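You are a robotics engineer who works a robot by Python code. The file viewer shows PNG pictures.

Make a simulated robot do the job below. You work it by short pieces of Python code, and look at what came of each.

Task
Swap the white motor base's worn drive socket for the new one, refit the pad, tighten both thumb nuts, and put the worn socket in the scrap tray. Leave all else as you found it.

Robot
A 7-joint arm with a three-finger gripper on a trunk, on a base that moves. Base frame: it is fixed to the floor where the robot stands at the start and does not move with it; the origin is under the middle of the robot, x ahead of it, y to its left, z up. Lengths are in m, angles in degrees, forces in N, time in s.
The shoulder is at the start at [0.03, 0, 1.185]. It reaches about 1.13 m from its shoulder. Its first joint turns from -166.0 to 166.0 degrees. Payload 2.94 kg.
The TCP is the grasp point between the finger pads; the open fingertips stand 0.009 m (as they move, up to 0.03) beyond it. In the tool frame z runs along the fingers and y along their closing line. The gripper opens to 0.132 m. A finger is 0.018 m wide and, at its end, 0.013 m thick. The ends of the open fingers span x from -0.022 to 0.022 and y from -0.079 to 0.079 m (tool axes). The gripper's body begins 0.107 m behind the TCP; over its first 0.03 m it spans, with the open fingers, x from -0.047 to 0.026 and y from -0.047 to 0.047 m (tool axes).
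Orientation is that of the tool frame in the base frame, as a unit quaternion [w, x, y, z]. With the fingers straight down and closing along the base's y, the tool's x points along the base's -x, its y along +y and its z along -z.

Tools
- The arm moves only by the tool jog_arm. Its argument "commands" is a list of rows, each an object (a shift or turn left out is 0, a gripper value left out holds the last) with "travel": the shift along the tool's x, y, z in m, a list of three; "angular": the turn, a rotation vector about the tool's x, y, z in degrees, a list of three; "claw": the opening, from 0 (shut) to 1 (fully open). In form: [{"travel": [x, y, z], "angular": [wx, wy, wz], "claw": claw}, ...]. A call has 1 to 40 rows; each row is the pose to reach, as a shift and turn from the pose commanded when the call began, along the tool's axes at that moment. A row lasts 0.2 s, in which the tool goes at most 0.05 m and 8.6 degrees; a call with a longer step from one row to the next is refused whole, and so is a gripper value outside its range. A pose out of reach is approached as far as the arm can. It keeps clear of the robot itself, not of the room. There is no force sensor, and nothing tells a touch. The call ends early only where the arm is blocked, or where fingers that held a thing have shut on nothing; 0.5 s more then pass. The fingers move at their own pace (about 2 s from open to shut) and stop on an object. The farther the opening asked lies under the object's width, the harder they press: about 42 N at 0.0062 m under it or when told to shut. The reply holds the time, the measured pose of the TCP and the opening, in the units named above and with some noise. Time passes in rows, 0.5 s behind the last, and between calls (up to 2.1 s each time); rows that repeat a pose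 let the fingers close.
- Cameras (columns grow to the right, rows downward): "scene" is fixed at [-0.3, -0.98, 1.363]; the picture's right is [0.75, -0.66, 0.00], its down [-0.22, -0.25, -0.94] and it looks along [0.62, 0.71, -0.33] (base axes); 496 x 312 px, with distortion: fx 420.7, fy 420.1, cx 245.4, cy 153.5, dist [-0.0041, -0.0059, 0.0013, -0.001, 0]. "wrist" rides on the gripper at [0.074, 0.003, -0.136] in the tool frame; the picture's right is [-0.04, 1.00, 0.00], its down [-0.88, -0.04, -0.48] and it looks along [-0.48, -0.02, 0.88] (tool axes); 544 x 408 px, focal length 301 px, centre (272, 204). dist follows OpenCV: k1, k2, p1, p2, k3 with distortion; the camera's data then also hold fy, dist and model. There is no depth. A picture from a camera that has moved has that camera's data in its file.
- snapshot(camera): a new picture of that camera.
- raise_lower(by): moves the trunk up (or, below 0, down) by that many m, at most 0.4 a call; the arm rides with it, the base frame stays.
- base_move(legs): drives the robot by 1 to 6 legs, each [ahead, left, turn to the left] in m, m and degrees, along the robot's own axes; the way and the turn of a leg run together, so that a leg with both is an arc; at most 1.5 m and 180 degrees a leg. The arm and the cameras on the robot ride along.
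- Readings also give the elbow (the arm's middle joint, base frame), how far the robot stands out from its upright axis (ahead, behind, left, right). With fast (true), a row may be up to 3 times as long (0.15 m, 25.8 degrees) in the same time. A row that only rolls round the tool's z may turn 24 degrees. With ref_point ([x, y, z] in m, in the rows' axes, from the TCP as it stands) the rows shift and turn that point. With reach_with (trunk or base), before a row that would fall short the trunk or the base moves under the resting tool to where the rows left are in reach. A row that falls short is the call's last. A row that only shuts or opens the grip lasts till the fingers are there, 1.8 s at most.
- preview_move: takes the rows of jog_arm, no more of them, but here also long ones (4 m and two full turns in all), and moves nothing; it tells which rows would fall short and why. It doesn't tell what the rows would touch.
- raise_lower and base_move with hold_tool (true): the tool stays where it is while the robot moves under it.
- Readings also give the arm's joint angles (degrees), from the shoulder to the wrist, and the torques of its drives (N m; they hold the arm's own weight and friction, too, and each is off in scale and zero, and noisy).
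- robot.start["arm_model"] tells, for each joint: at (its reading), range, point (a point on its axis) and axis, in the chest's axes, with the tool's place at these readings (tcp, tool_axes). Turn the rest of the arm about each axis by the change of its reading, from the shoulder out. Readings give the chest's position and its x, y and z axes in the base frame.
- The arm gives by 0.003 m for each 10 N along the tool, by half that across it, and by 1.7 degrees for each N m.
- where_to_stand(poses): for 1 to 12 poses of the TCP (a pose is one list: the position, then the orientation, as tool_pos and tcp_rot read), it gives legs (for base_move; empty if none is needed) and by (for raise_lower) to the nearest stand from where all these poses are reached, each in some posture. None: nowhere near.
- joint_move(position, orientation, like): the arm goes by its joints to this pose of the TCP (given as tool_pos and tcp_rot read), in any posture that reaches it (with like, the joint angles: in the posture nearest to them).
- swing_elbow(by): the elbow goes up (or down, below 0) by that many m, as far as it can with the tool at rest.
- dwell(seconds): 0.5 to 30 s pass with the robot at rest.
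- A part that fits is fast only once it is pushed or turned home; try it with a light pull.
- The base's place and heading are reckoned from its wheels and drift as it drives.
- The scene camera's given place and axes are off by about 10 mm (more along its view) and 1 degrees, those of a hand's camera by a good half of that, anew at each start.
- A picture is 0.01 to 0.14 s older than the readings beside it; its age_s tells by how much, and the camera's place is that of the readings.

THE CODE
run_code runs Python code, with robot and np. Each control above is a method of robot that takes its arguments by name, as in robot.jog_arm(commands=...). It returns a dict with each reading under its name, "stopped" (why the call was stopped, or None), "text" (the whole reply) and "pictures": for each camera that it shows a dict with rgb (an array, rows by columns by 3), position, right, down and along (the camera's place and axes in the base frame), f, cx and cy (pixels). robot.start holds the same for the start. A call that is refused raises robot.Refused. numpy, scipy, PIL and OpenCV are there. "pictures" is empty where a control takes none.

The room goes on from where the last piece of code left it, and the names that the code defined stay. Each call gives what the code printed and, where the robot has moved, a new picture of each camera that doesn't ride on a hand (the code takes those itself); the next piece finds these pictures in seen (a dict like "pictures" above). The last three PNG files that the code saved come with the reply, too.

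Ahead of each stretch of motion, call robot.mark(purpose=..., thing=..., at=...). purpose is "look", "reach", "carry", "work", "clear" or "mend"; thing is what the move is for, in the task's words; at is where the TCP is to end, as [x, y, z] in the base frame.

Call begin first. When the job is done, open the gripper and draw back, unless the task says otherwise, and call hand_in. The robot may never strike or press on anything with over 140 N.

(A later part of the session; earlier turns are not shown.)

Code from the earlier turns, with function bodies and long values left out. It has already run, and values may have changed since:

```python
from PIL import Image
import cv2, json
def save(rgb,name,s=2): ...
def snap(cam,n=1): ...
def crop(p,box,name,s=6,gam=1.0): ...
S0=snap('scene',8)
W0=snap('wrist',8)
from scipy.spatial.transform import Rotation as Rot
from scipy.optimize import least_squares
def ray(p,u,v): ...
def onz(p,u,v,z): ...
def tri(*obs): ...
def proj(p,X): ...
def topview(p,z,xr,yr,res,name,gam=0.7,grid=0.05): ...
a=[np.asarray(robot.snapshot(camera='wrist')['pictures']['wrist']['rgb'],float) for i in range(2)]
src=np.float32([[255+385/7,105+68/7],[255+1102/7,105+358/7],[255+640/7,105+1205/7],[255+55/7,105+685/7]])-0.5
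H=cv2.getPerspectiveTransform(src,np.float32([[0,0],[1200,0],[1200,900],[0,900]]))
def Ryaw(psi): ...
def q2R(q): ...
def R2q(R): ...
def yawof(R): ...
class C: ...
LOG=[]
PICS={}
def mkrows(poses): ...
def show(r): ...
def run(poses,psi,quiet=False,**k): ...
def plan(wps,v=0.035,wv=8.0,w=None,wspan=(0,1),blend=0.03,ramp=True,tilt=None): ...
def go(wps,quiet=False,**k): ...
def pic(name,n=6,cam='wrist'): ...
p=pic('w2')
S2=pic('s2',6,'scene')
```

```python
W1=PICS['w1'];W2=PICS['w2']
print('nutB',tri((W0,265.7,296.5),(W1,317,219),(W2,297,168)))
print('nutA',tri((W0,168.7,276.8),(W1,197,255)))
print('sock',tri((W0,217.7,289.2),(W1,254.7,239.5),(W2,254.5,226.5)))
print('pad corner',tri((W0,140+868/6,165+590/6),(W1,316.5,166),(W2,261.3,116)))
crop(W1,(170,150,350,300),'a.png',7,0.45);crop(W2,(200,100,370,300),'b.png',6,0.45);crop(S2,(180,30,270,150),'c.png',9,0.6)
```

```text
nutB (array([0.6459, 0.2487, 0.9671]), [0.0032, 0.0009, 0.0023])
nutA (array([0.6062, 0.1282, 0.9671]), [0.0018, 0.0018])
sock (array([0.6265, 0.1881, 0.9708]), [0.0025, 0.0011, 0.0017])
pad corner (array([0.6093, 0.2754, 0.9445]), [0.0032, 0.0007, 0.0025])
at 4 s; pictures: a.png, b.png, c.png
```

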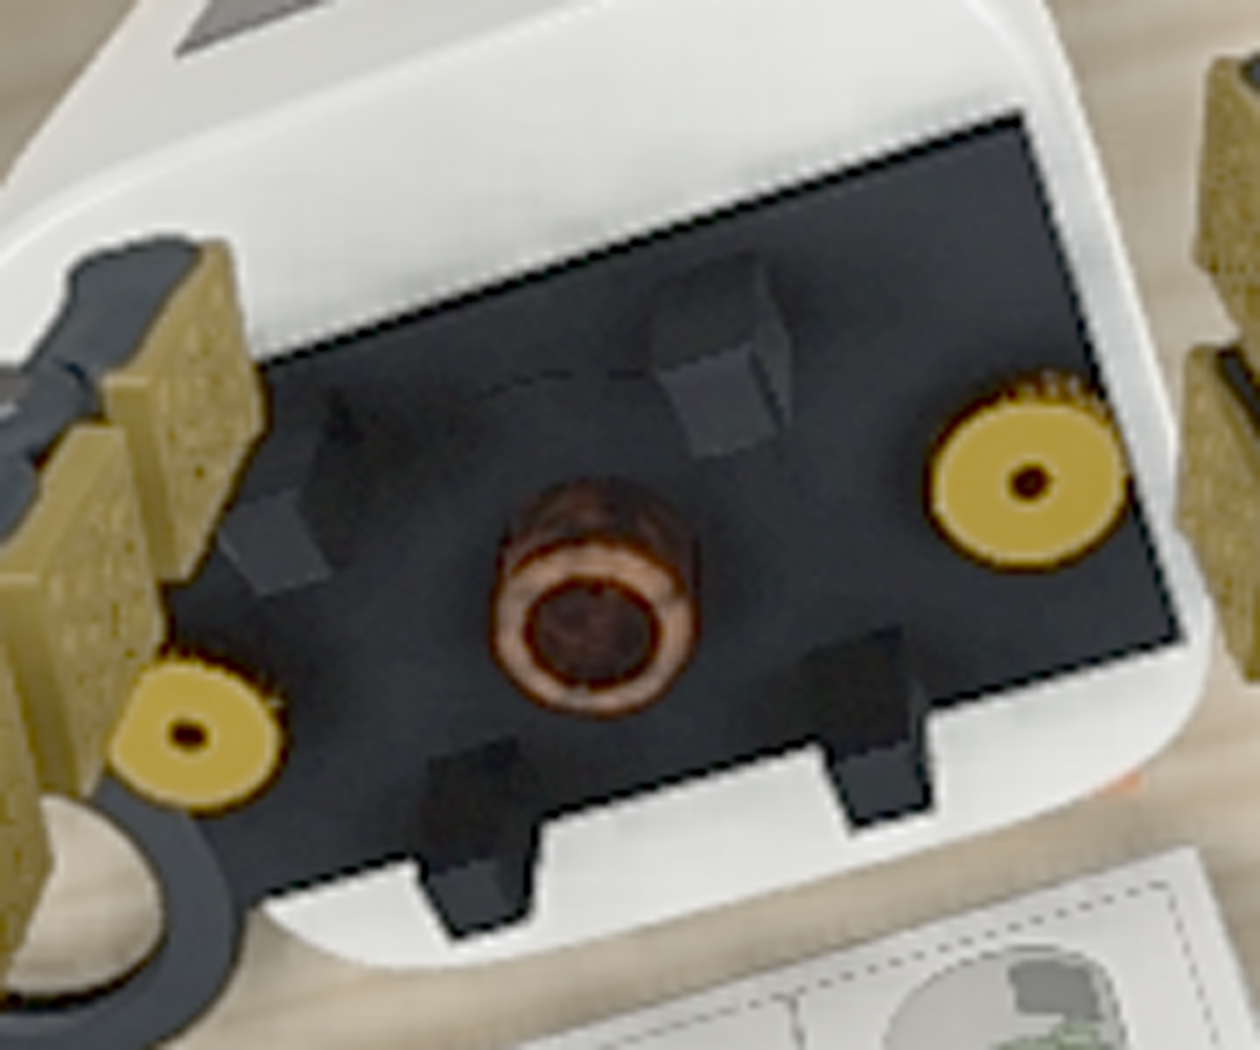

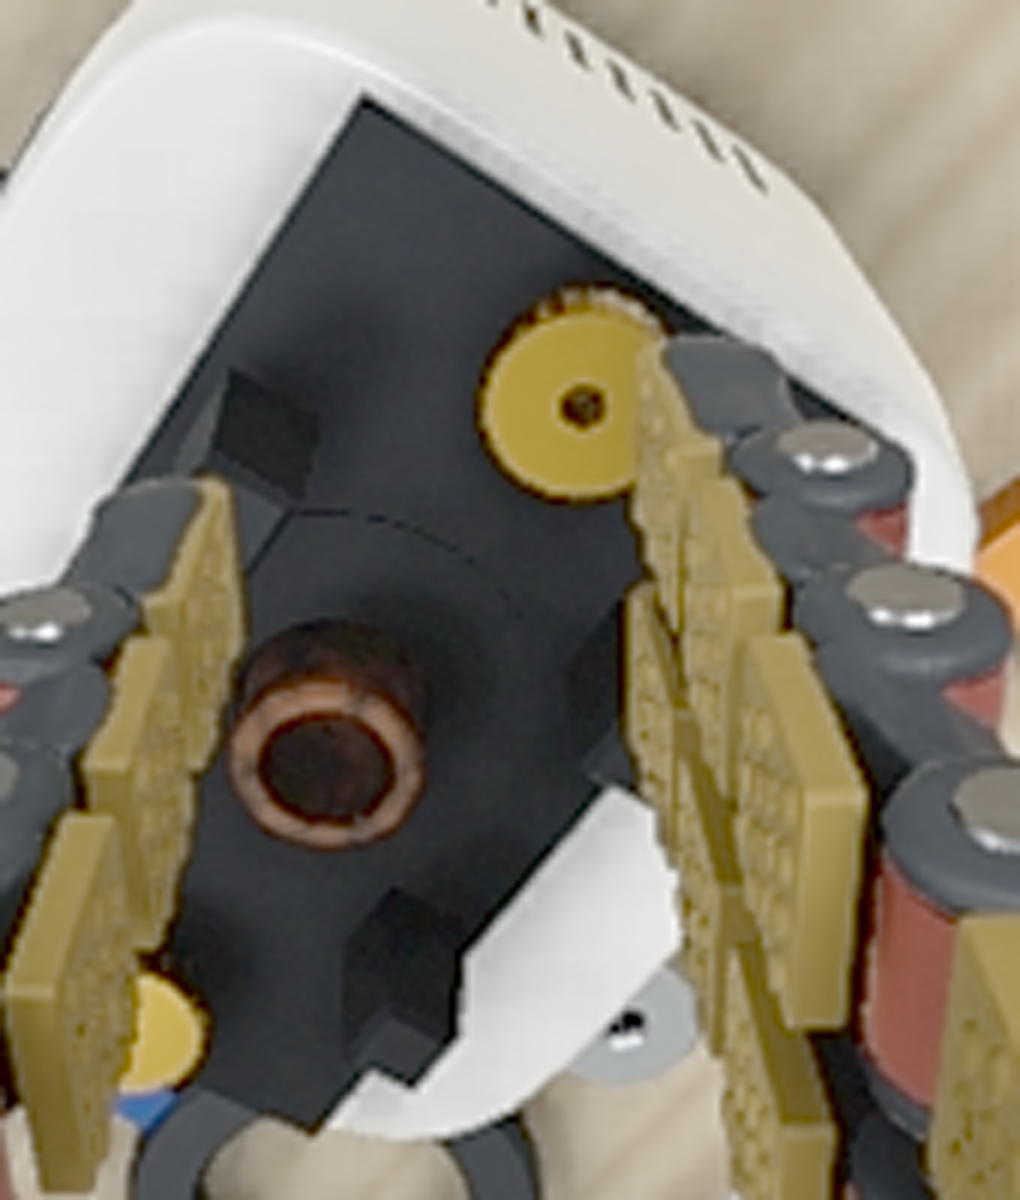

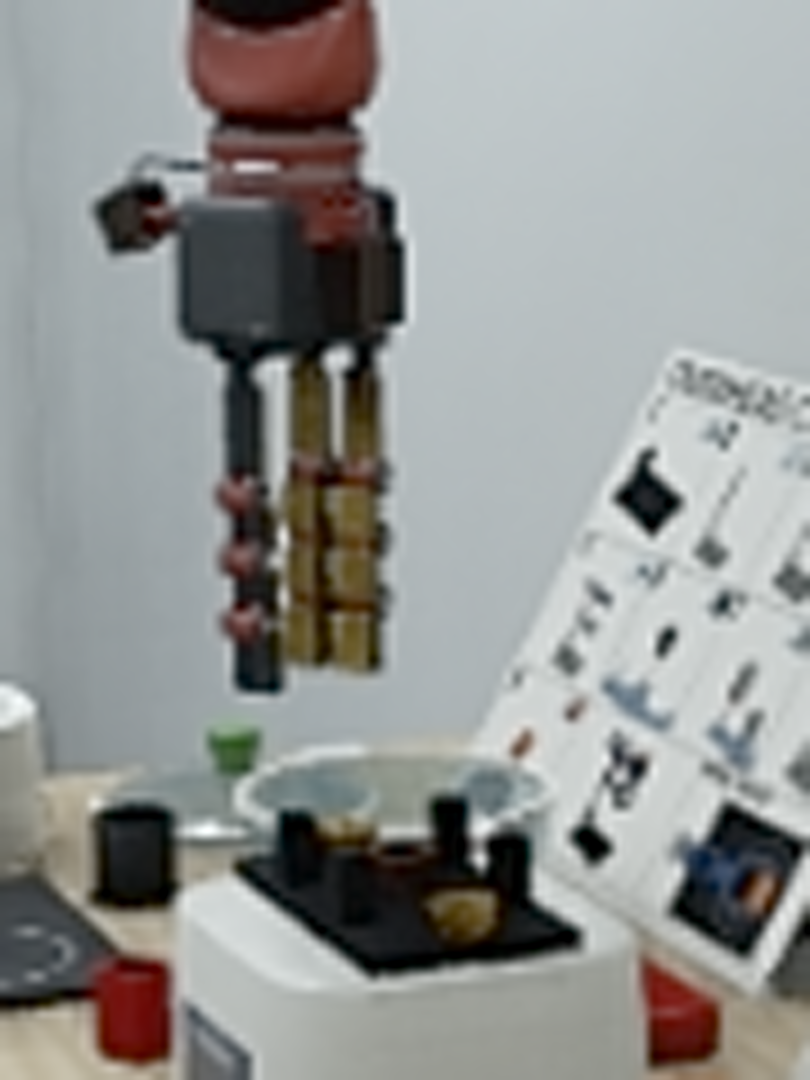

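```python
go([((0.644,0.251,1.035),-108)]); W3=pic('w3'); crop(W3,(0,0,544,408),'a.png',2,0.6); S3=pic('s3',6,'scene')
crop(S3,(180,30,270,150),'c.png',9,0.6)
crop(W3,(180,100,370,300),'b.png',6,0.45)
```

```text
t 5.7 pos [0.6432, 0.2494, 1.0362] err mm [-0.8 -1.6  1.2] psi -108 rot err [-0.07  0.09 -0.23] w 0.0399 stop None
   q [-22.0, 25.5, 22.3, 76.2, 0.1, 55.8, 130.2] tau [0.5, -30.74, -22.64, -12.37, -0.02, -0.07, -0.08]
at 6 s; pictures: scene, a.png, c.png, b.png
```

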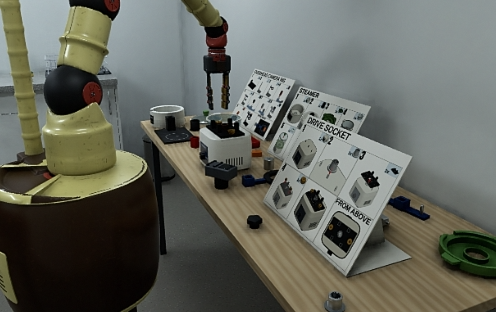

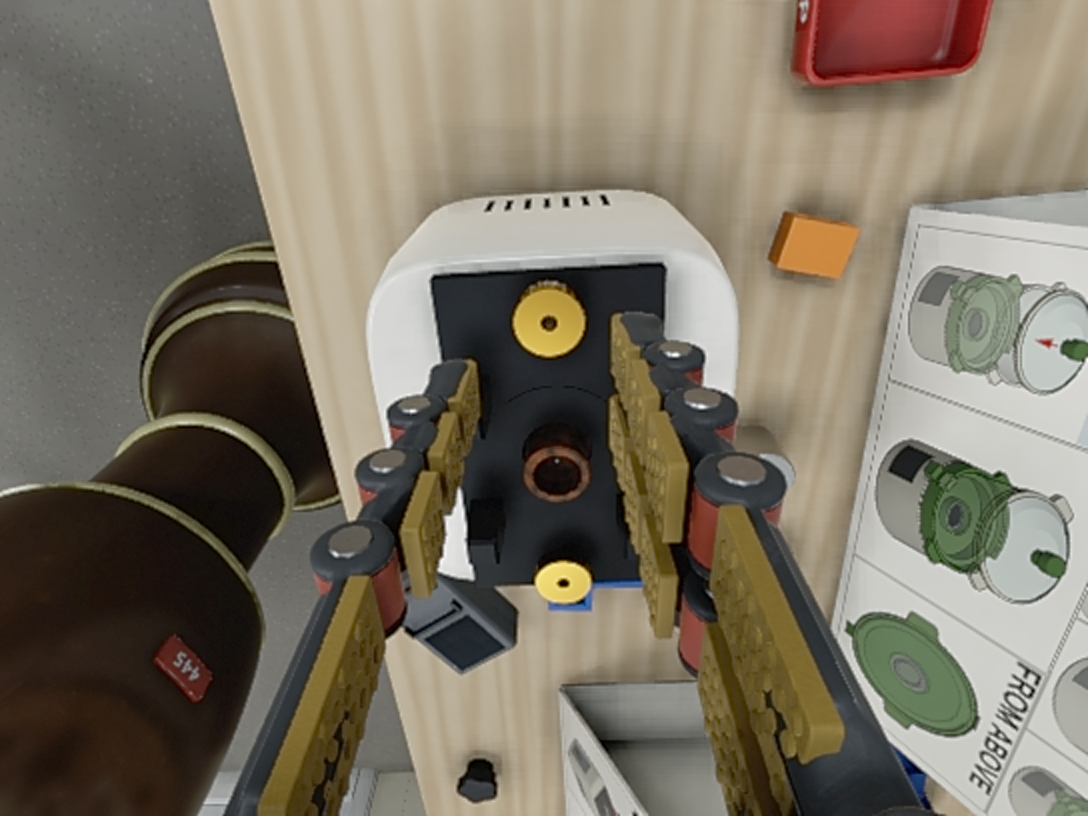

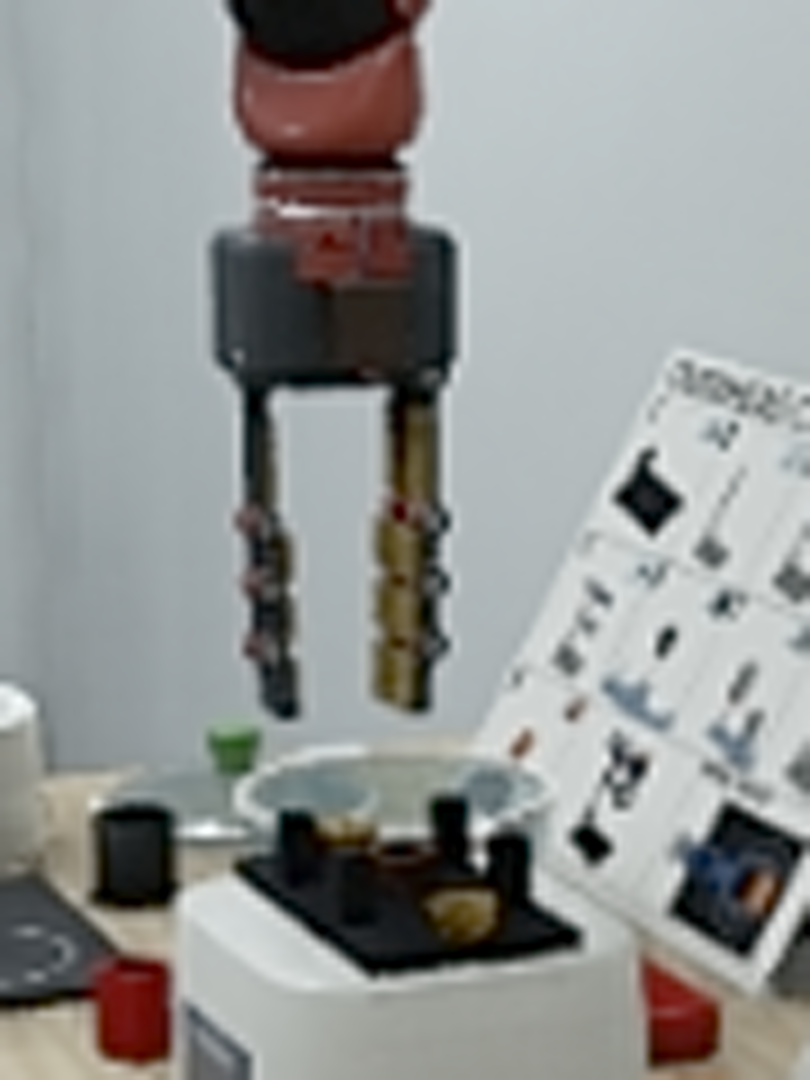

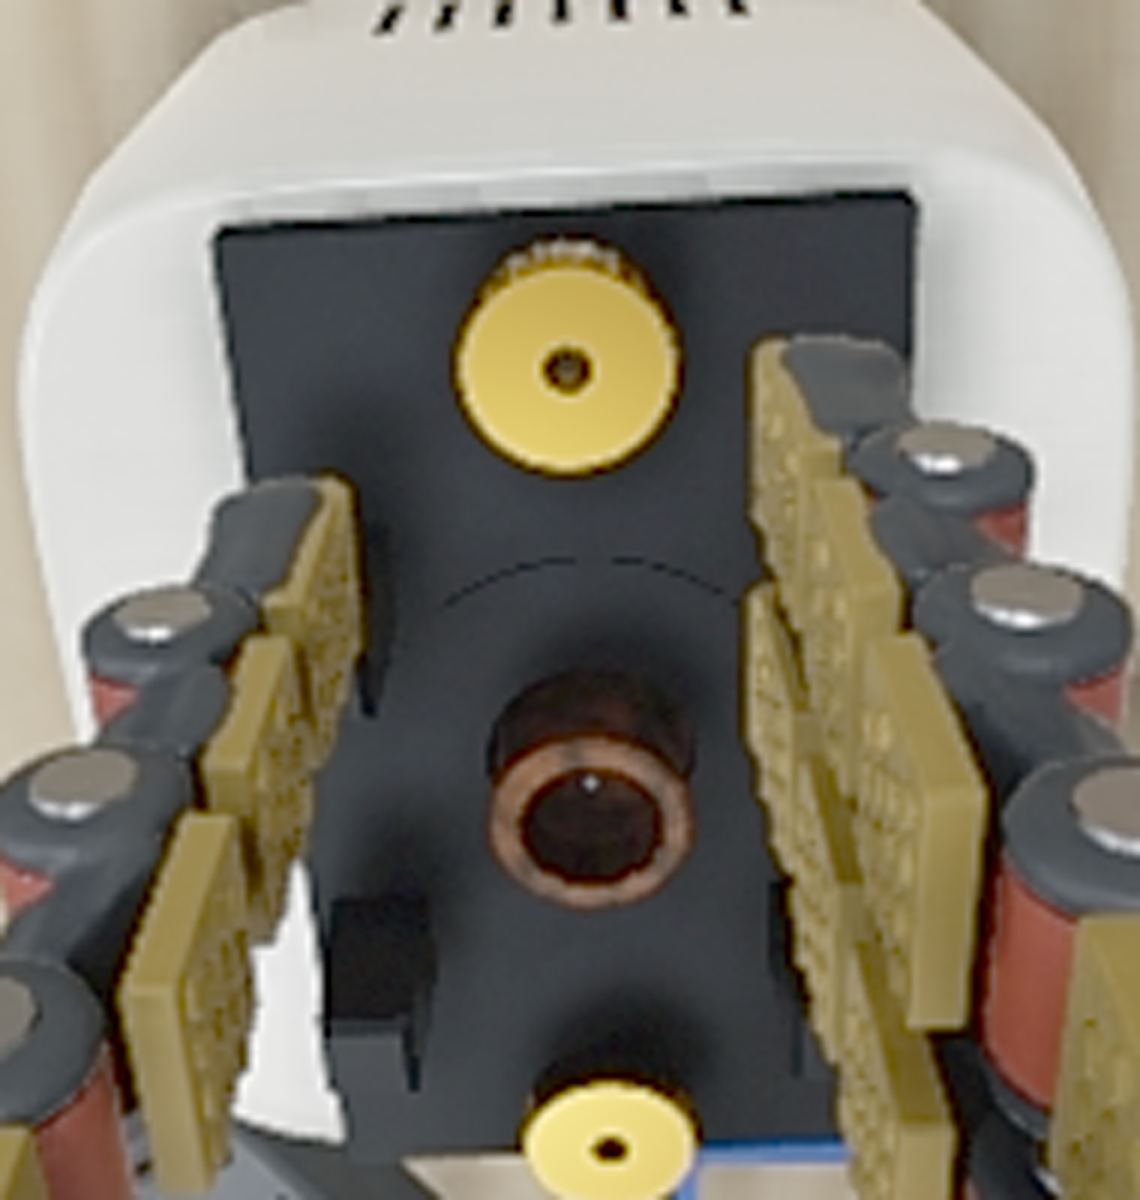

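```python
def camR(p): return np.c_[p['right'],p['down'],p['along']]
for n in ['w0','w1','w2','w3']:
    p=PICS[n]; print(p['tR'].T@(p['position']-p['tp']), Rot.from_matrix(p['tR'].T@camR(p)).as_rotvec(degrees=True))
T0=np.mean([PICS[n]['tR'].T@(PICS[n]['position']-PICS[n]['tp']) for n in ['w0','w1','w2','w3']],0)
R0=Rot.from_matrix([PICS[n]['tR'].T@camR(PICS[n]) for n in ['w0','w1','w2','w3']]).mean().as_matrix()
sift=cv2.SIFT_create(nfeatures=6000,contrastThreshold=0.015)
FE={}
def feats(n):
    if n not in FE:
        g=(255*(np.clip(PICS[n]['rgb'].mean(2),0,255)/255)**0.7).astype(np.float32)
        g=np.clip(cv2.resize(g,None,fx=2,fy=2,interpolation=cv2.INTER_CUBIC),0,255).astype(np.uint8)
        k,d=sift.detectAndCompute(g,None); uv=(np.array([x.pt for x in k])+0.25)/2
        d=np.sqrt(d/d.sum(1,keepdims=True)).astype(np.float32)
        FE[n]=(uv,d,np.array([x.size for x in k])/2)
    return FE[n]
def match(a,b,tol=0.008,P=None):
    ua,da,sa=feats(a);ub,db,sb=feats(b);out=[]
    P=P or (lambda n:PICS[n])
    for m,m2 in cv2.BFMatcher().knnMatch(da,db,k=2):
        if m.distance<0.8*m2.distance and np.linalg.norm(ua[m.queryIdx]-ub[m.trainIdx])>2 and sa[m.queryIdx]<12:
            X,e=tri((P(a),*ua[m.queryIdx]),(P(b),*ub[m.trainIdx]))
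            if max(e)<tol and 0.76<X[2]<1.1 and X[0]>0.35 and not (X[2]>0.985 and X[0]<0.8): out.append({a:ua[m.queryIdx],b:ub[m.trainIdx]})
    return out
import itertools
names=['w0','w1','w2','w3'];TR=[]
for a,b in itertools.combinations(names,2):
    m=match(a,b);print(a,b,len(m));TR+=m
MAN={'nutB':{'w0':(265.7,296.5),'w1':(170+1029/7,150+482/7),'w2':(200+583/6,100+407/6),'w3':(180+568/6,100+369/6)},
'nutA':{'w0':(168.7,276.8),'w1':(170+188/7,150+735/7),'w3':(180+610/6,100+1149/6)},
'sock':{'w0':(217.7,289.2),'w1':(170+593/7,150+627/7),'w2':(200+327/6,100+762/6),'w3':(180+591/6,100+823/6)},
'cFB':{'w0':(140+868/6,165+598/6),'w1':(170+1024/7,150+116/7),'w2':(200+364/6,100+94/6),'w3':(180+214/6,100+236/6)},
'cBB':{'w0':(140+768/6,165+885/6),'w1':(170+1185/7,150+640/7),'w3':(180+916/6,100+197/6)},
'cBA':{'w0':(140+109/6,165+755/6),'w2':(200+316/6,100+1136/6)},
}
def campose(n,x,dv=None):
    p=PICS[n]; Rc=camR(p); U,_,Vt=np.linalg.svd(Rc); Rc=U@Vt
    Rt=Rc@R0.T; tp=p['position']-Rt@T0
    if dv is not None: Rt=Rot.from_rotvec(dv[3:]).as_matrix()@Rt; tp=tp+dv[:3]
    return tp+Rt@(T0+x[:3]), Rt@Rot.from_rotvec(x[3:6]).as_matrix()@R0
def BA(names,tracks,wts,sp=0.0004,sr=0.12,sf=0.002,extra=None):
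    idx={n:i for i,n in enumerate(names)}
    ti=[];vi=[];uv=[];ww=[]
    for k,(t,w) in enumerate(zip(tracks,wts)):
        for n,q in t.items():
            if n in idx: ti.append(k);vi.append(idx[n]);uv.append(q);ww.append(w)
    ti=np.array(ti);vi=np.array(vi);uv=np.array(uv);ww=np.array(ww)
    def solve(x):
        cs=[campose(n,x,x[7+6*i:13+6*i]) for i,n in enumerate(names)];f=300.7*(1+x[6])
        O=np.array([c[0] for c in cs])[vi];R=np.array([c[1] for c in cs])[vi]
        d=np.einsum('nij,nj->ni',R,np.c_[(uv-[272,204])/f,np.ones(len(uv))]);d/=np.linalg.norm(d,axis=1,keepdims=True)
        M=np.eye(3)-d[:,:,None]*d[:,None,:]
        A=np.zeros((len(tracks),3,3))+1e-12*np.eye(3);b=np.zeros((len(tracks),3));np.add.at(A,ti,M);np.add.at(b,ti,np.einsum('nij,nj->ni',M,O))
        X=np.linalg.solve(A,b[...,None])[...,0];c=np.einsum('nji,nj->ni',R,X[ti]-O)
        return X,f*c[:,:2]/c[:,2:]+[272,204]-uv
    def res(x):
        X,e=solve(x);e=e/0.3;r=np.linalg.norm(e,axis=1,keepdims=True)+1e-9
        e=e*np.sqrt(np.log1p(r**2))/r*ww[:,None]
        return np.r_[e.ravel(),x[:3]/0.005,x[3:6]/np.radians(0.6),x[6]/sf,(x[7:].reshape(-1,6)/([sp]*3+[np.radians(sr)]*3)).ravel(),extra(x) if extra else []]
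    s=least_squares(res,np.r_[XC,np.zeros(6*len(names))],x_scale=0.001)
    X,e=solve(s.x);cov=np.linalg.inv(s.jac.T@s.jac)
    print('dt mm',s.x[:3]*1000,'+-',np.sqrt(np.diag(cov))[:3]*1000,'drot',np.degrees(s.x[3:6]),'df',s.x[6],'med px',np.median(np.linalg.norm(e,axis=1)))
    return s.x,X,e,ti
XC=np.zeros(7)
x,X,e,ti=BA(names,list(MAN.values())+TR,[1.5]*len(MAN)+[0.7]*len(TR))
for i,k in enumerate(MAN): print(k,X[i],np.round(np.linalg.norm(e[ti==i],axis=1),2))
print(x[7:].reshape(-1,6)*([1000]*3+[57.3]*3))
```

```text
[ 0.0735  0.0039 -0.1364] [-21.969  -22.8041  90.3955]
[ 0.0744  0.0026 -0.1372] [-21.9937 -22.7361  90.3419]
[ 0.0756  0.0037 -0.1378] [-21.9794 -22.9275  90.4237]
[ 0.075   0.0038 -0.1372] [-21.7539 -22.9262  90.4536]
w0 w1 273
w0 w2 88
w0 w3 97
w1 w2 162
w1 w3 156
w2 w3 193
dt mm [5.102  2.4295 0.8444] +- [1.1565 1.0124 4.9873] drot [ 0.2835 -0.0541  0.4169] df -0.0007482815616396776 med px 0.13937044386761327
nutB [0.6464 0.2494 0.9601] [0.03 0.02 0.13 0.09]
nutA [0.6058 0.1246 0.9601] [0.21 0.23 0.02]
sock [0.626  0.1872 0.9643] [0.08 0.12 0.17 0.09]
cFB [0.6076 0.2773 0.9417] [0.16 0.06 0.75 0.58]
cBB [0.694  0.2496 0.9451] [0.08 0.38 0.51]
cBA [0.6446 0.0962 0.9446] [0.18 0.22]
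[[ 0.0022 -0.174   0.2719 -0.0342 -0.0389 -0.014 ]
 [ 0.3314  0.3046 -0.009   0.0018 -0.0648 -0.0053]
 [-0.5829  0.039  -0.5018  0.0099  0.1021 -0.0648]
 [ 0.2493 -0.1696  0.2389  0.0145 -0.0837  0.0655]]
at 6 s; pictures: none, as the robot has not moved
```

```python
for n in names:
    p=PICS[n];Rt=camR(p)@R0.T;tp=p['position']-Rt@np.array([0.074,0.003,-0.136])
    print(n,(tp-p['cp'])*1000,(p['tp']-p['cp'])*1000,Rot.from_matrix(Rt@p['cR'].T).as_rotvec(degrees=True),Rot.from_matrix(p['tR']@p['cR'].T).as_rotvec(degrees=True))
r=C.last;print(r['pictures'].keys()); 
if 'wrist' in r['pictures']: print({k:v for k,v in r['pictures']['wrist'].items() if k!='rgb'})
print({k:v for k,v in robot.snapshot(camera='wrist')['pictures']['wrist'].items() if k!='rgb'})
print({k:W3[k] for k in ('position','right','down','along')})
x,X,e,ti=BA(names,list(MAN.values())+TR,[1.5]*len(MAN)+[0.7]*len(TR),sp=0.0001,sr=0.02)
for i,k in enumerate(MAN): print(k,X[i],np.round(np.linalg.norm(e[ti==i],axis=1),2))
print(x[7:].reshape(-1,6)*([1000]*3+[57.3]*3))
```

```text
w0 [0.5138 1.0788 0.3993] [0. 0. 0.] [ 0.0523 -0.002   0.0218] [0. 0. 0.]
w1 [-0.4488 -0.9601  3.4817] [-0.1 -1.2  2.3] [0.2338 0.0373 0.1778] [0.1437 0.0748 0.0869]
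w2 [-0.3323 -0.5007  3.9585] [-0.5 -2.   2. ] [0.0274 0.3274 0.1049] [0.1093 0.3454 0.139 ]
w3 [-0.0818 -0.6279  2.3456] [-0.8 -1.6  1.2] [ 0.037   0.205  -0.3104] [-0.0674  0.0927 -0.2318]
dict_keys([])
{'position': array([0.6705, 0.3196, 1.1733]), 'right': array([ 0.9349, -0.3549, -0.0031]), 'down': array([-0.3107, -0.8227,  0.4761]), 'along': array([-0.1715, -0.4442, -0.8794]), 'f': 300.7, 'cx': 272.0, 'cy': 204.0, 'age_s': 0.051}
{'position': array([0.6705, 0.3196, 1.1733]), 'right': array([ 0.9349, -0.3549, -0.0031]), 'down': array([-0.3107, -0.8227,  0.4761]), 'along': array([-0.1715, -0.4442, -0.8794])}
dt mm [6.5336 2.8669 3.5536] +- [0.6183 0.4178 4.9667] drot [ 0.3582 -0.0446  0.3308] df -0.001285119031734654 med px 0.14942083780295387
nutB [0.6467 0.25   0.9551] [0.11 0.38 0.42 0.24]
nutA [0.6057 0.1243 0.9558] [0.31 0.41 0.15]
sock [0.6262 0.1873 0.9596] [0.18 0.51 0.48 0.15]
cFB [0.6075 0.278  0.9367] [0.25 0.37 1.09 0.57]
cBB [0.6945 0.2502 0.94  ] [0.21 0.56 0.62]
cBA [0.6456 0.0956 0.9397] [0.27 0.33]
[[-0.0183 -0.0258  0.0612 -0.015  -0.0151  0.0037]
 [ 0.1422  0.0545  0.0635  0.0054 -0.0283 -0.0064]
 [-0.2191  0.0136 -0.2692  0.0455  0.0584 -0.0107]
 [ 0.0953 -0.0423  0.1445 -0.0362 -0.0251  0.0129]]
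at 6 s; pictures: none, as the robot has not moved
```

```python
T0=np.array([0.0743,0.0033,-0.1364])
def toolpose(p):
    Rc=camR(p); U,_,Vt=np.linalg.svd(Rc); Rt=U@Vt@R0.T; tp=p['position']-Rt@T0
    return (tp+p['tp'])/2, Rot.from_matrix([Rt,p['tR']]).mean().as_matrix()
def campose(n,x,dv=None):
    p=PICS[n]
    if 'TP' not in p: p['TP']=toolpose(p)
    tp,Rt=p['TP']
    if dv is not None: Rt=Rot.from_rotvec(dv[3:]).as_matrix()@Rt; tp=tp+dv[:3]
    return tp+Rt@(T0+x[:3]), Rt@Rot.from_rotvec(x[3:6]).as_matrix()@R0
x,X,e,ti=BA(names,list(MAN.values())+TR,[1.5]*len(MAN)+[0.7]*len(TR),sp=0.0004,sr=0.06)
for i,k in enumerate(MAN): print(k,X[i],np.round(np.linalg.norm(e[ti==i],axis=1),2))
print(x[7:].reshape(-1,6)*([1000]*3+[57.3]*3))
def toolcam(x):
    R=Rot.from_rotvec(x[3:6]).as_matrix()@R0
    return dict(position=T0+x[:3],right=R[:,0],down=R[:,1],along=R[:,2],f=300.7*(1+x[6]),cx=272,cy=204)
tc=toolcam(x)
def ony(p,u,v,y):
    o,d=ray(p,u,v); return o+d*(y-o[1])/d[1]
for (u,v),sg in [((590/4,100+400/4),-1),((620/4,100+503/4),-1),((272+517/4,100+277/4),1),((272+497/4,100+400/4),1),((272+487/4,100+457/4),1),((272+469/4,100+560/4),1)]: print(ony(tc,u,v,sg*0.066))
print()
for (u,v),sg in [((352,482),-1),((362,645),-1),((752,345),1),((752,515),1),((747,590),1),((745,725),1)]: print(ony(tc,180+u/6,100+v/6,sg*0.01995))
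crop(W1,(170,140,380,280),'a.png',6,0.6)
crop(W0,(110,180,180,270),'b.png',10,0.6);crop(W0,(375,155,445,275),'c.png',10,0.6)
```

```text
dt mm [5.8906 1.8225 0.6048] +- [1.0968 0.986  4.9908] drot [ 0.3192 -0.0572  0.1642] df -0.0006716694553387946 med px 0.1398050273677441
nutB [0.646  0.2496 0.9593] [0.03 0.02 0.2  0.14]
nutA [0.6059 0.1242 0.9593] [0.21 0.23 0.01]
sock [0.6258 0.1871 0.9635] [0.08 0.12 0.16 0.09]
cFB [0.607  0.2773 0.9409] [0.16 0.11 0.63 0.52]
cBB [0.6937 0.25   0.9441] [0.09 0.38 0.53]
cBA [0.6451 0.0958 0.9436] [0.17 0.2 ]
[[-0.0002 -0.092   0.1691 -0.0111  0.0072 -0.0134]
 [ 0.3186  0.1539  0.1035  0.0256 -0.035   0.0178]
 [-0.5937  0.1223 -0.4352 -0.0442  0.0357 -0.0306]
 [ 0.2753 -0.1843  0.1629  0.0289 -0.0241  0.0243]]
[ 0.0082 -0.066   0.0071]
[-0.0085 -0.066   0.0076]
[0.0213 0.066  0.004 ]
[0.0042 0.066  0.0038]
[-0.0045  0.066   0.0038]
[-0.0215  0.066   0.004 ]

[ 0.0051 -0.0199  0.0354]
[-0.0112 -0.0199  0.0299]
[0.0235 0.0199 0.0207]
[0.007  0.0199 0.0195]
[-0.0034  0.0199  0.0241]
[-0.02    0.0199  0.0255]
at 6 s; pictures: a.png, b.png, c.png
```

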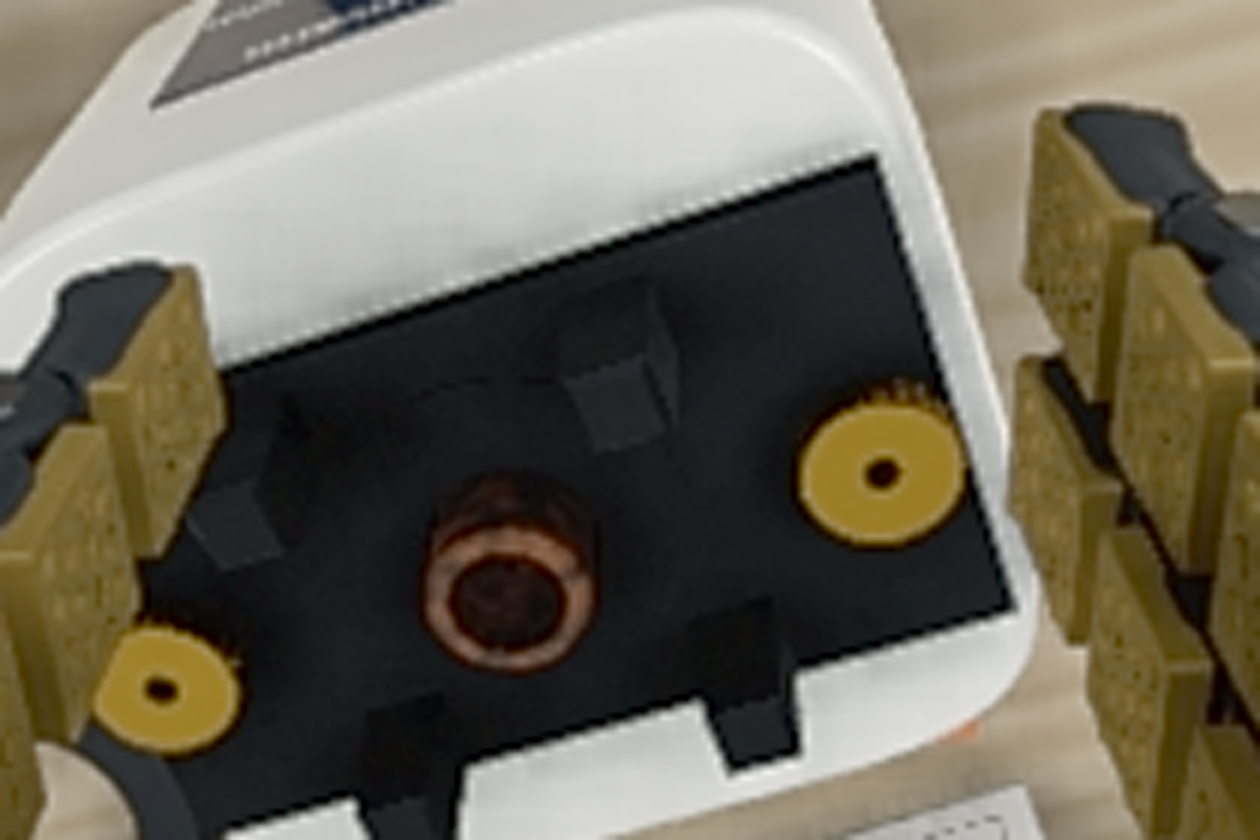

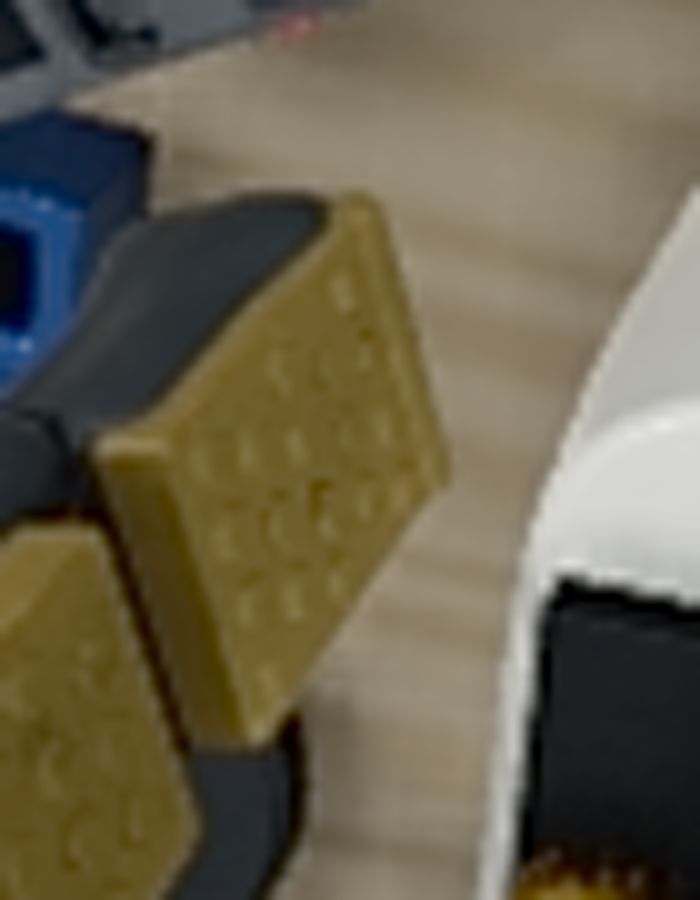

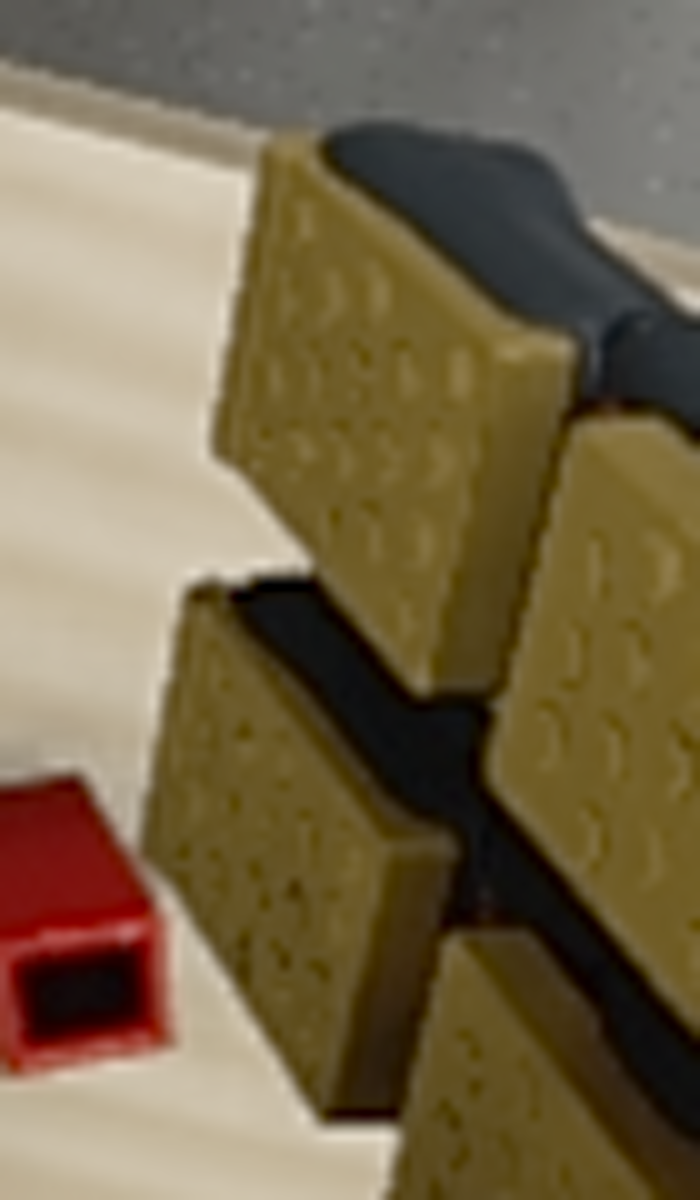

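```python
FT=[((110+38.0,180+20.2),(0.0085,-0.066,0.0085)),((110+45.0,180+47.5),(-0.0085,-0.066,0.0085)),((375+26.5,155+14.2),(0.0215,0.066,0.0085)),((375+21.3,155+44.8),(0.0045,0.066,0.0085)),((375+18.8,155+59.2),(-0.0045,0.066,0.0085)),((375+14.3,155+85.0),(-0.0215,0.066,0.0085))]
def extra(x):
    tc=toolcam(x); return ((proj(tc,np.array([f[1] for f in FT]))-np.array([f[0] for f in FT]))/1.0).ravel()
x,X,e,ti=BA(names,list(MAN.values())+TR,[1.5]*len(MAN)+[0.7]*len(TR),sp=0.0004,sr=0.06,extra=extra)
for i,k in enumerate(MAN): print(k,X[i],np.round(np.linalg.norm(e[ti==i],axis=1),2))
print(extra(x)); XC=x[:7].copy(); DV={n:x[7+6*i:13+6*i] for i,n in enumerate(names)}; tc=toolcam(XC)
def P(n):
    o,R=campose(n,XC,DV.get(n)); return dict(position=o,right=R[:,0],down=R[:,1],along=R[:,2],f=300.7*(1+XC[6]),cx=272,cy=204,rgb=PICS[n]['rgb'])
for (u,v),sg in [((352,482),-1),((362,645),-1),((752,345),1),((752,515),1),((747,590),1),((745,725),1)]: print(ony(tc,180+u/6,100+v/6,sg*0.01995))
NB,NA=X[0].copy(),X[1].copy(); CEN=(NA+NB)/2; ey=(NB-NA);ey[2]=0;print(np.linalg.norm(ey));ey/=np.linalg.norm(ey);ex=np.cross(ey,[0,0,1]);PHI=np.degrees(np.arctan2(ex[1],ex[0]));print(PHI)
def loc(X): X=np.array(X);return np.array([(X-CEN)@ex,(X-CEN)@ey,X[2]])
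def glob(a,b,z): q=CEN+a*ex+b*ey;q[2]=z;return q
def T(**k): return tri(*[(P(n),*uv) for n,uv in k.items()])
# posts
print('postFB top',loc(T(w0=(140+638/6,165+694/6),w1=(170+718/7,150+402/7))[0]))
print('postBA top',loc(T(w0=(140+292/6,165+858/6),w1=(170+483/7,150+900/7),w2=(200+402/6,100+1050/6))[0]))
print('postFA top',loc(T(w0=(140+335/6,165+630/6),w1=(170+275/7,150+545/7),w3=(180+368/6,100+1045/6))[0]))
print('postFB foot corner',loc(T(w1=(170+757/7,150+252/7),w2=(200+231/6,100+369/6))[0]))
zs=X[len(MAN):,2];print(np.histogram(zs,np.arange(0.78,0.83,0.002)))
def overlay(p,box,name,curves,s=8,gam=0.5):
    crop(p,box,name,s,gam);im=np.array(Image.open(name))
    for k,c in enumerate(curves):
        uv=(proj(p,np.array(c))-box[:2])*s-0.5
        cv2.polylines(im,[np.int32(np.round(uv*16))],False,[(255,0,0),(0,255,0),(0,200,255),(255,0,255)][k%4],1,cv2.LINE_AA,4)
    Image.fromarray(im).save(name)
def circ(c,r,z=None,n=60):
    t=np.linspace(0,2*np.pi,n);return np.c_[c[0]+r*np.cos(t),c[1]+r*np.sin(t),np.full(n,c[2] if z is None else z)]
def rect(a,b,z,a0=0,b0=0): return [glob(a0+s*a,b0+t*b,z) for s,t in [(1,1),(1,-1),(-1,-1),(-1,1),(1,1)]]
cv=[circ(NB,0.014),circ(NB,0.014,NB[2]-0.010),circ(NA,0.014),circ(NA,0.014,NB[2]-0.010),circ(X[2],0.015),circ(X[2],0.015,0.942),rect(0.045,0.081,0.941),circ(NB,0.003)]
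overlay(P('w0'),(150,230,300,330),'a.png',cv);overlay(P('w3'),(200,120,350,310),'b.png',cv,6);crop(S0,(200,108,250,142),'c.png',24,0.5)
```

```text
dt mm [6.3519 0.6201 3.5419] +- [0.4051 0.4047 0.5364] drot [ 0.3273 -0.0539 -0.1998] df -0.0007035680307618871 med px 0.14016977176130058
nutB [0.6453 0.2501 0.9565] [0.04 0.01 0.23 0.17]
nutA [0.606  0.1245 0.9566] [0.22 0.24 0.02]
sock [0.6255 0.1876 0.9607] [0.08 0.13 0.15 0.08]
cFB [0.6061 0.2775 0.9381] [0.14 0.09 0.59 0.48]
cBB [0.693  0.2508 0.9413] [0.09 0.4  0.55]
cBA [0.6453 0.0965 0.9409] [0.17 0.21]
[-0.2501  0.5952 -0.0725  0.107   0.0972  0.1407 -0.0205 -0.4817 -0.1225 -0.2137 -0.1825 -0.3076]
[ 0.0078 -0.0199  0.0331]
[-0.0084 -0.0199  0.0285]
[0.0209 0.0199 0.0326]
[0.004  0.0199 0.0302]
[-0.0066  0.0199  0.0343]
[-0.0233  0.0199  0.0346]
0.13156382932150718
-17.372228291017105
postFB top [-0.0354  0.032   0.9724]
postBA top [ 0.0339 -0.0312  0.971 ]
postFA top [-0.0337 -0.0318  0.9699]
postFB foot corner [-0.0415  0.0397  0.945 ]
(array([ 0,  0,  0,  0,  3,  4,  6,  6, 10, 16,  8, 11, 10,  5,  6,  8, 11, 12, 13, 12,  3,  2, 10,  8]), array([0.78 , 0.782, 0.784, 0.786, 0.788, 0.79 , 0.792, 0.794, 0.796, 0.798, 0.8  , 0.802, 0.804, 0.806, 0.808, 0.81 , 0.812, 0.814, 0.816, 0.818, 0.82 ,
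       0.822, 0.824, 0.826, 0.828]))
at 6 s; pictures: a.png, b.png, c.png
```

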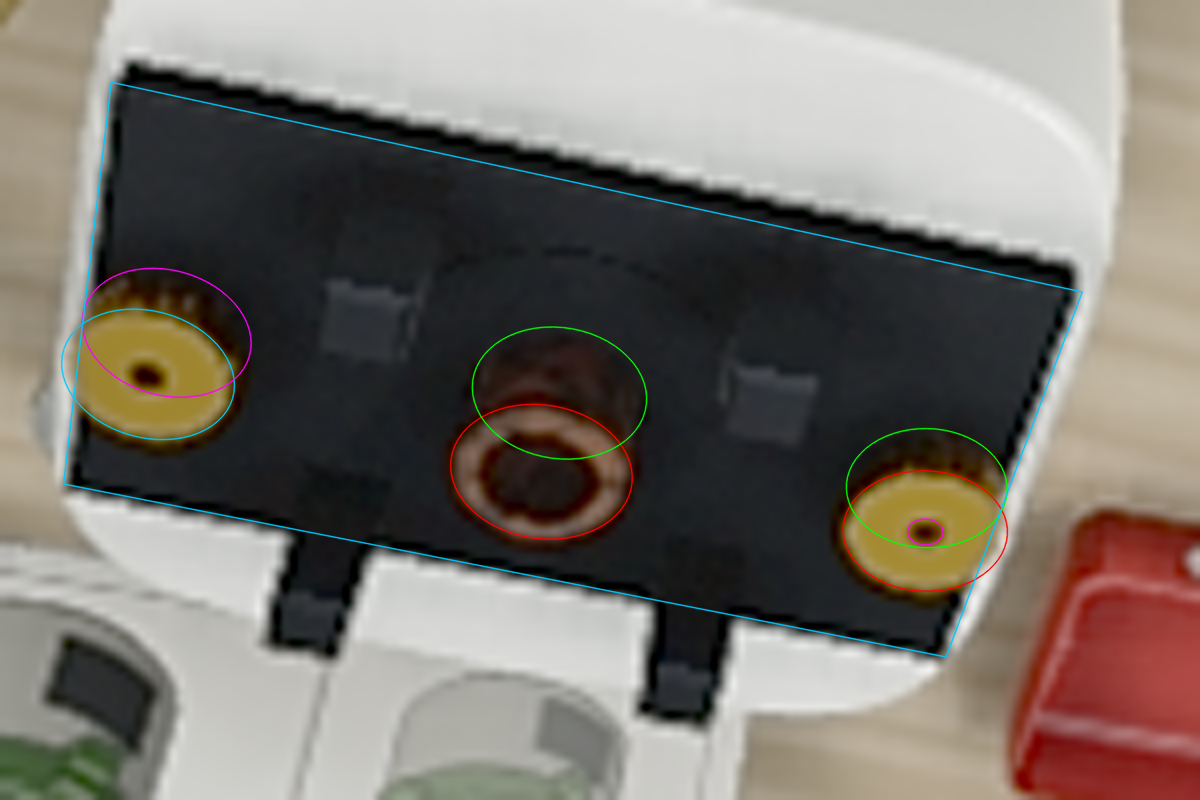

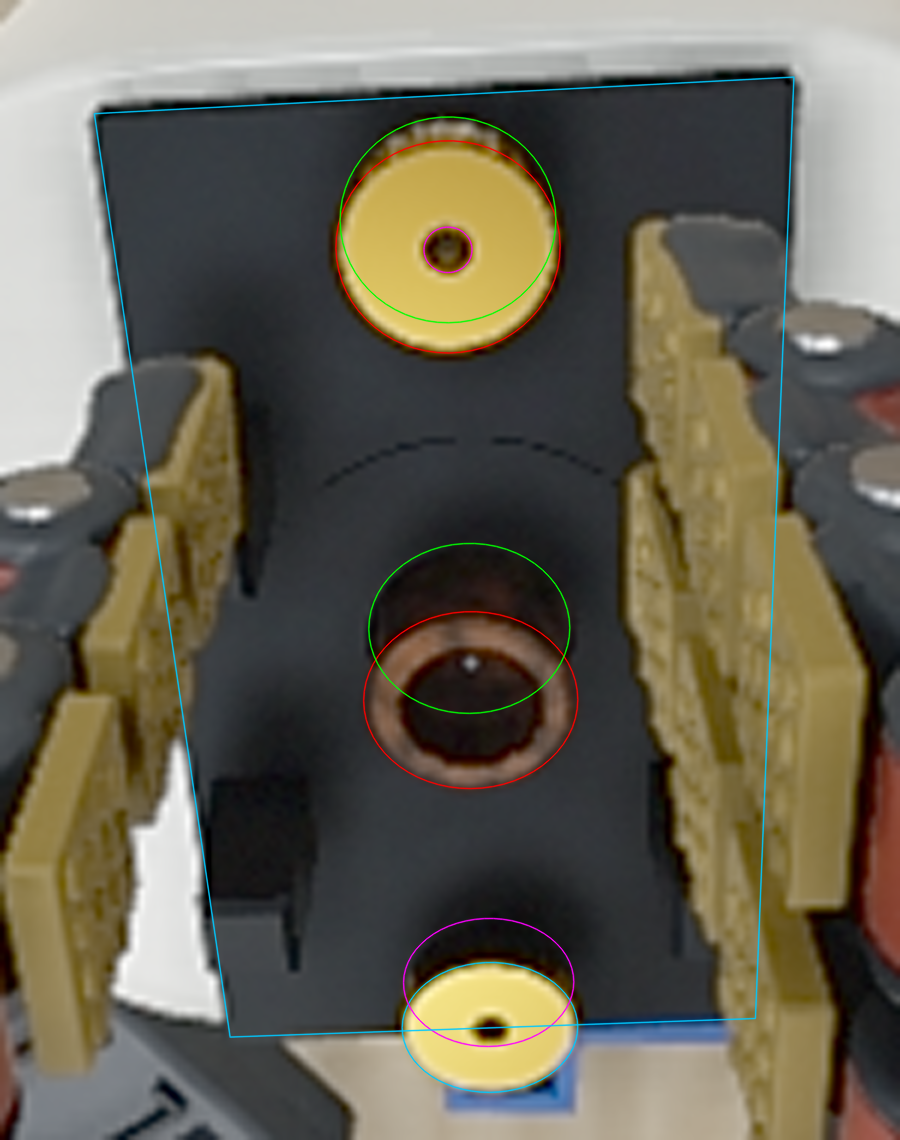

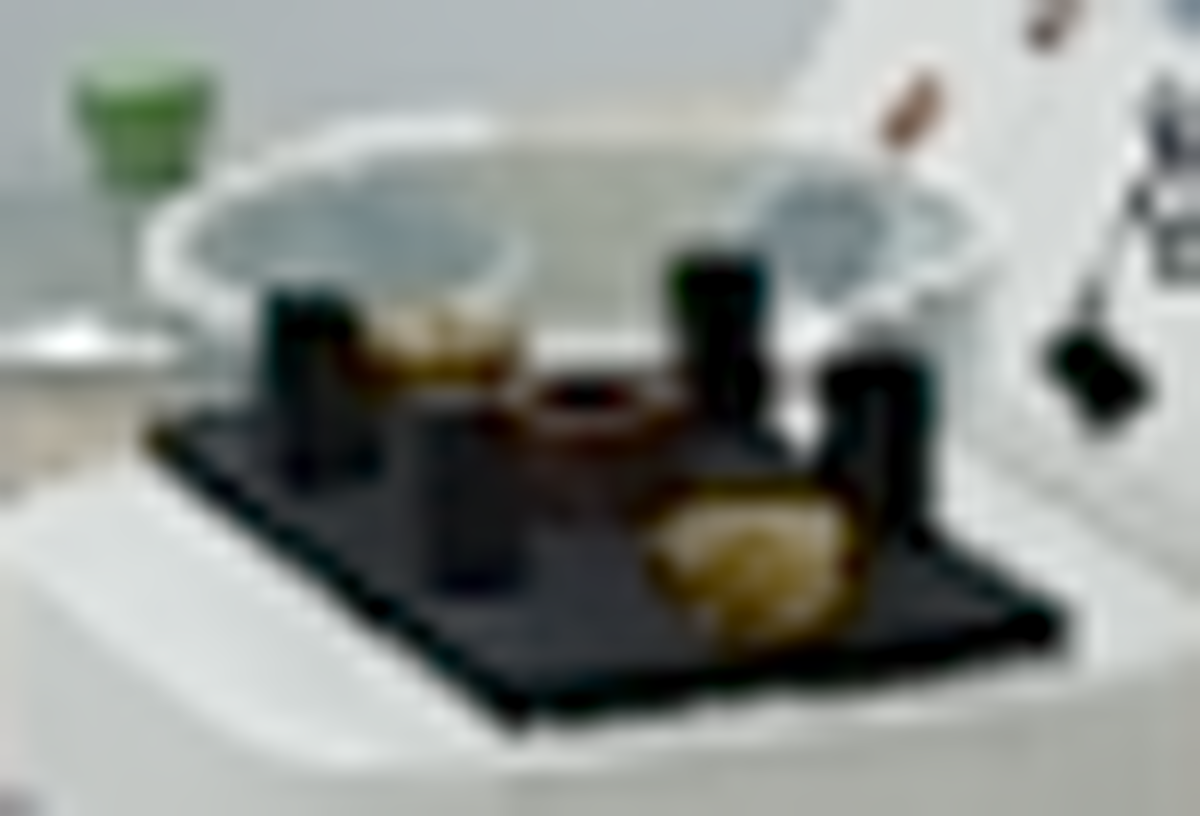

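```python
def onx(p,u,v,xx):
    o,d=ray(p,u,v); return o+d*(xx-o[0])/d[0]
for u,v in [(945,447),(1033,470),(905,370),(850,465),(1025,595),(1132,630)]: print(onx(tc,180+u/6,100+v/6,0.022))
OFF=np.array([-0.0005,-0.0012,0.0016])   # measured minus commanded
def nutfit(n,X0,r=0.0125):
    """centre of the nut's dark bore in picture n (pixels)"""
    p=P(n);uv=proj(p,X0)[0];g=p['rgb'][...,:2].mean(2)
    sc=p['f']/((X0-p['position'])@p['along'])
    yy,xx=np.mgrid[:408,:544]+0.5
    gs=cv2.GaussianBlur(g,(0,0),0.002*sc)
    k=np.hypot(*np.mgrid[-25:26,-25:26]);k=((k>0.005*sc)&(k<0.009*sc)).astype(np.uint8)
    sco=cv2.erode(g.astype(np.float32),k)-gs;sco[np.hypot(xx-uv[0],yy-uv[1])>0.012*sc]=-999
    i=np.unravel_index(sco.argmax(),sco.shape);uv=np.array([i[1]+.5,i[0]+.5])
    for it in range(4):
        d=np.hypot(xx-uv[0],yy-uv[1]);bg=np.median(g[(d>0.005*sc)&(d<0.008*sc)])
        w=np.clip((bg*0.9-g)/(bg*0.4),0,1)*(d<0.005*sc);uv=np.array([(w*xx).sum(),(w*yy).sum()])/w.sum()
    return uv
go([(np.r_[NB[:2],1.006]-OFF,-146)],w=0.036); W4=pic('w4')
uv=nutfit('w4',NB);print(uv,onz(P('w4'),*uv,NB[2]),'in tool',onz(tc,*uv,toolpose(W4)[0][2]-NB[2]),toolpose(W4)[0])
crop(W4,(180,100,370,300),'b.png',6,0.45)
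```

```text
[0.022  0.033  0.0036]
[ 0.022   0.039  -0.0016]
[0.022  0.0327 0.0215]
[0.022  0.0248 0.0006]
[ 0.022   0.0336 -0.0226]
[ 0.022   0.0394 -0.028 ]
t 7.3 pos [0.6459, 0.2507, 1.0059] err mm [ 0.1 -0.6  1.5] psi -146 rot err [-0.08 -0.14  0.08] w 0.0359 stop None
   q [-22.1, 27.1, 23.6, 76.1, -0.1, 52.8, 168.0] tau [1.37, -32.79, -21.43, -11.51, -0.07, -0.14, -0.16]
[271.9056 180.5709] [0.6449 0.251  0.9565] in tool [-0.0003 -0.0003  0.0491] [0.6452 0.251  1.0056]
at 7 s; pictures: scene, b.png
```

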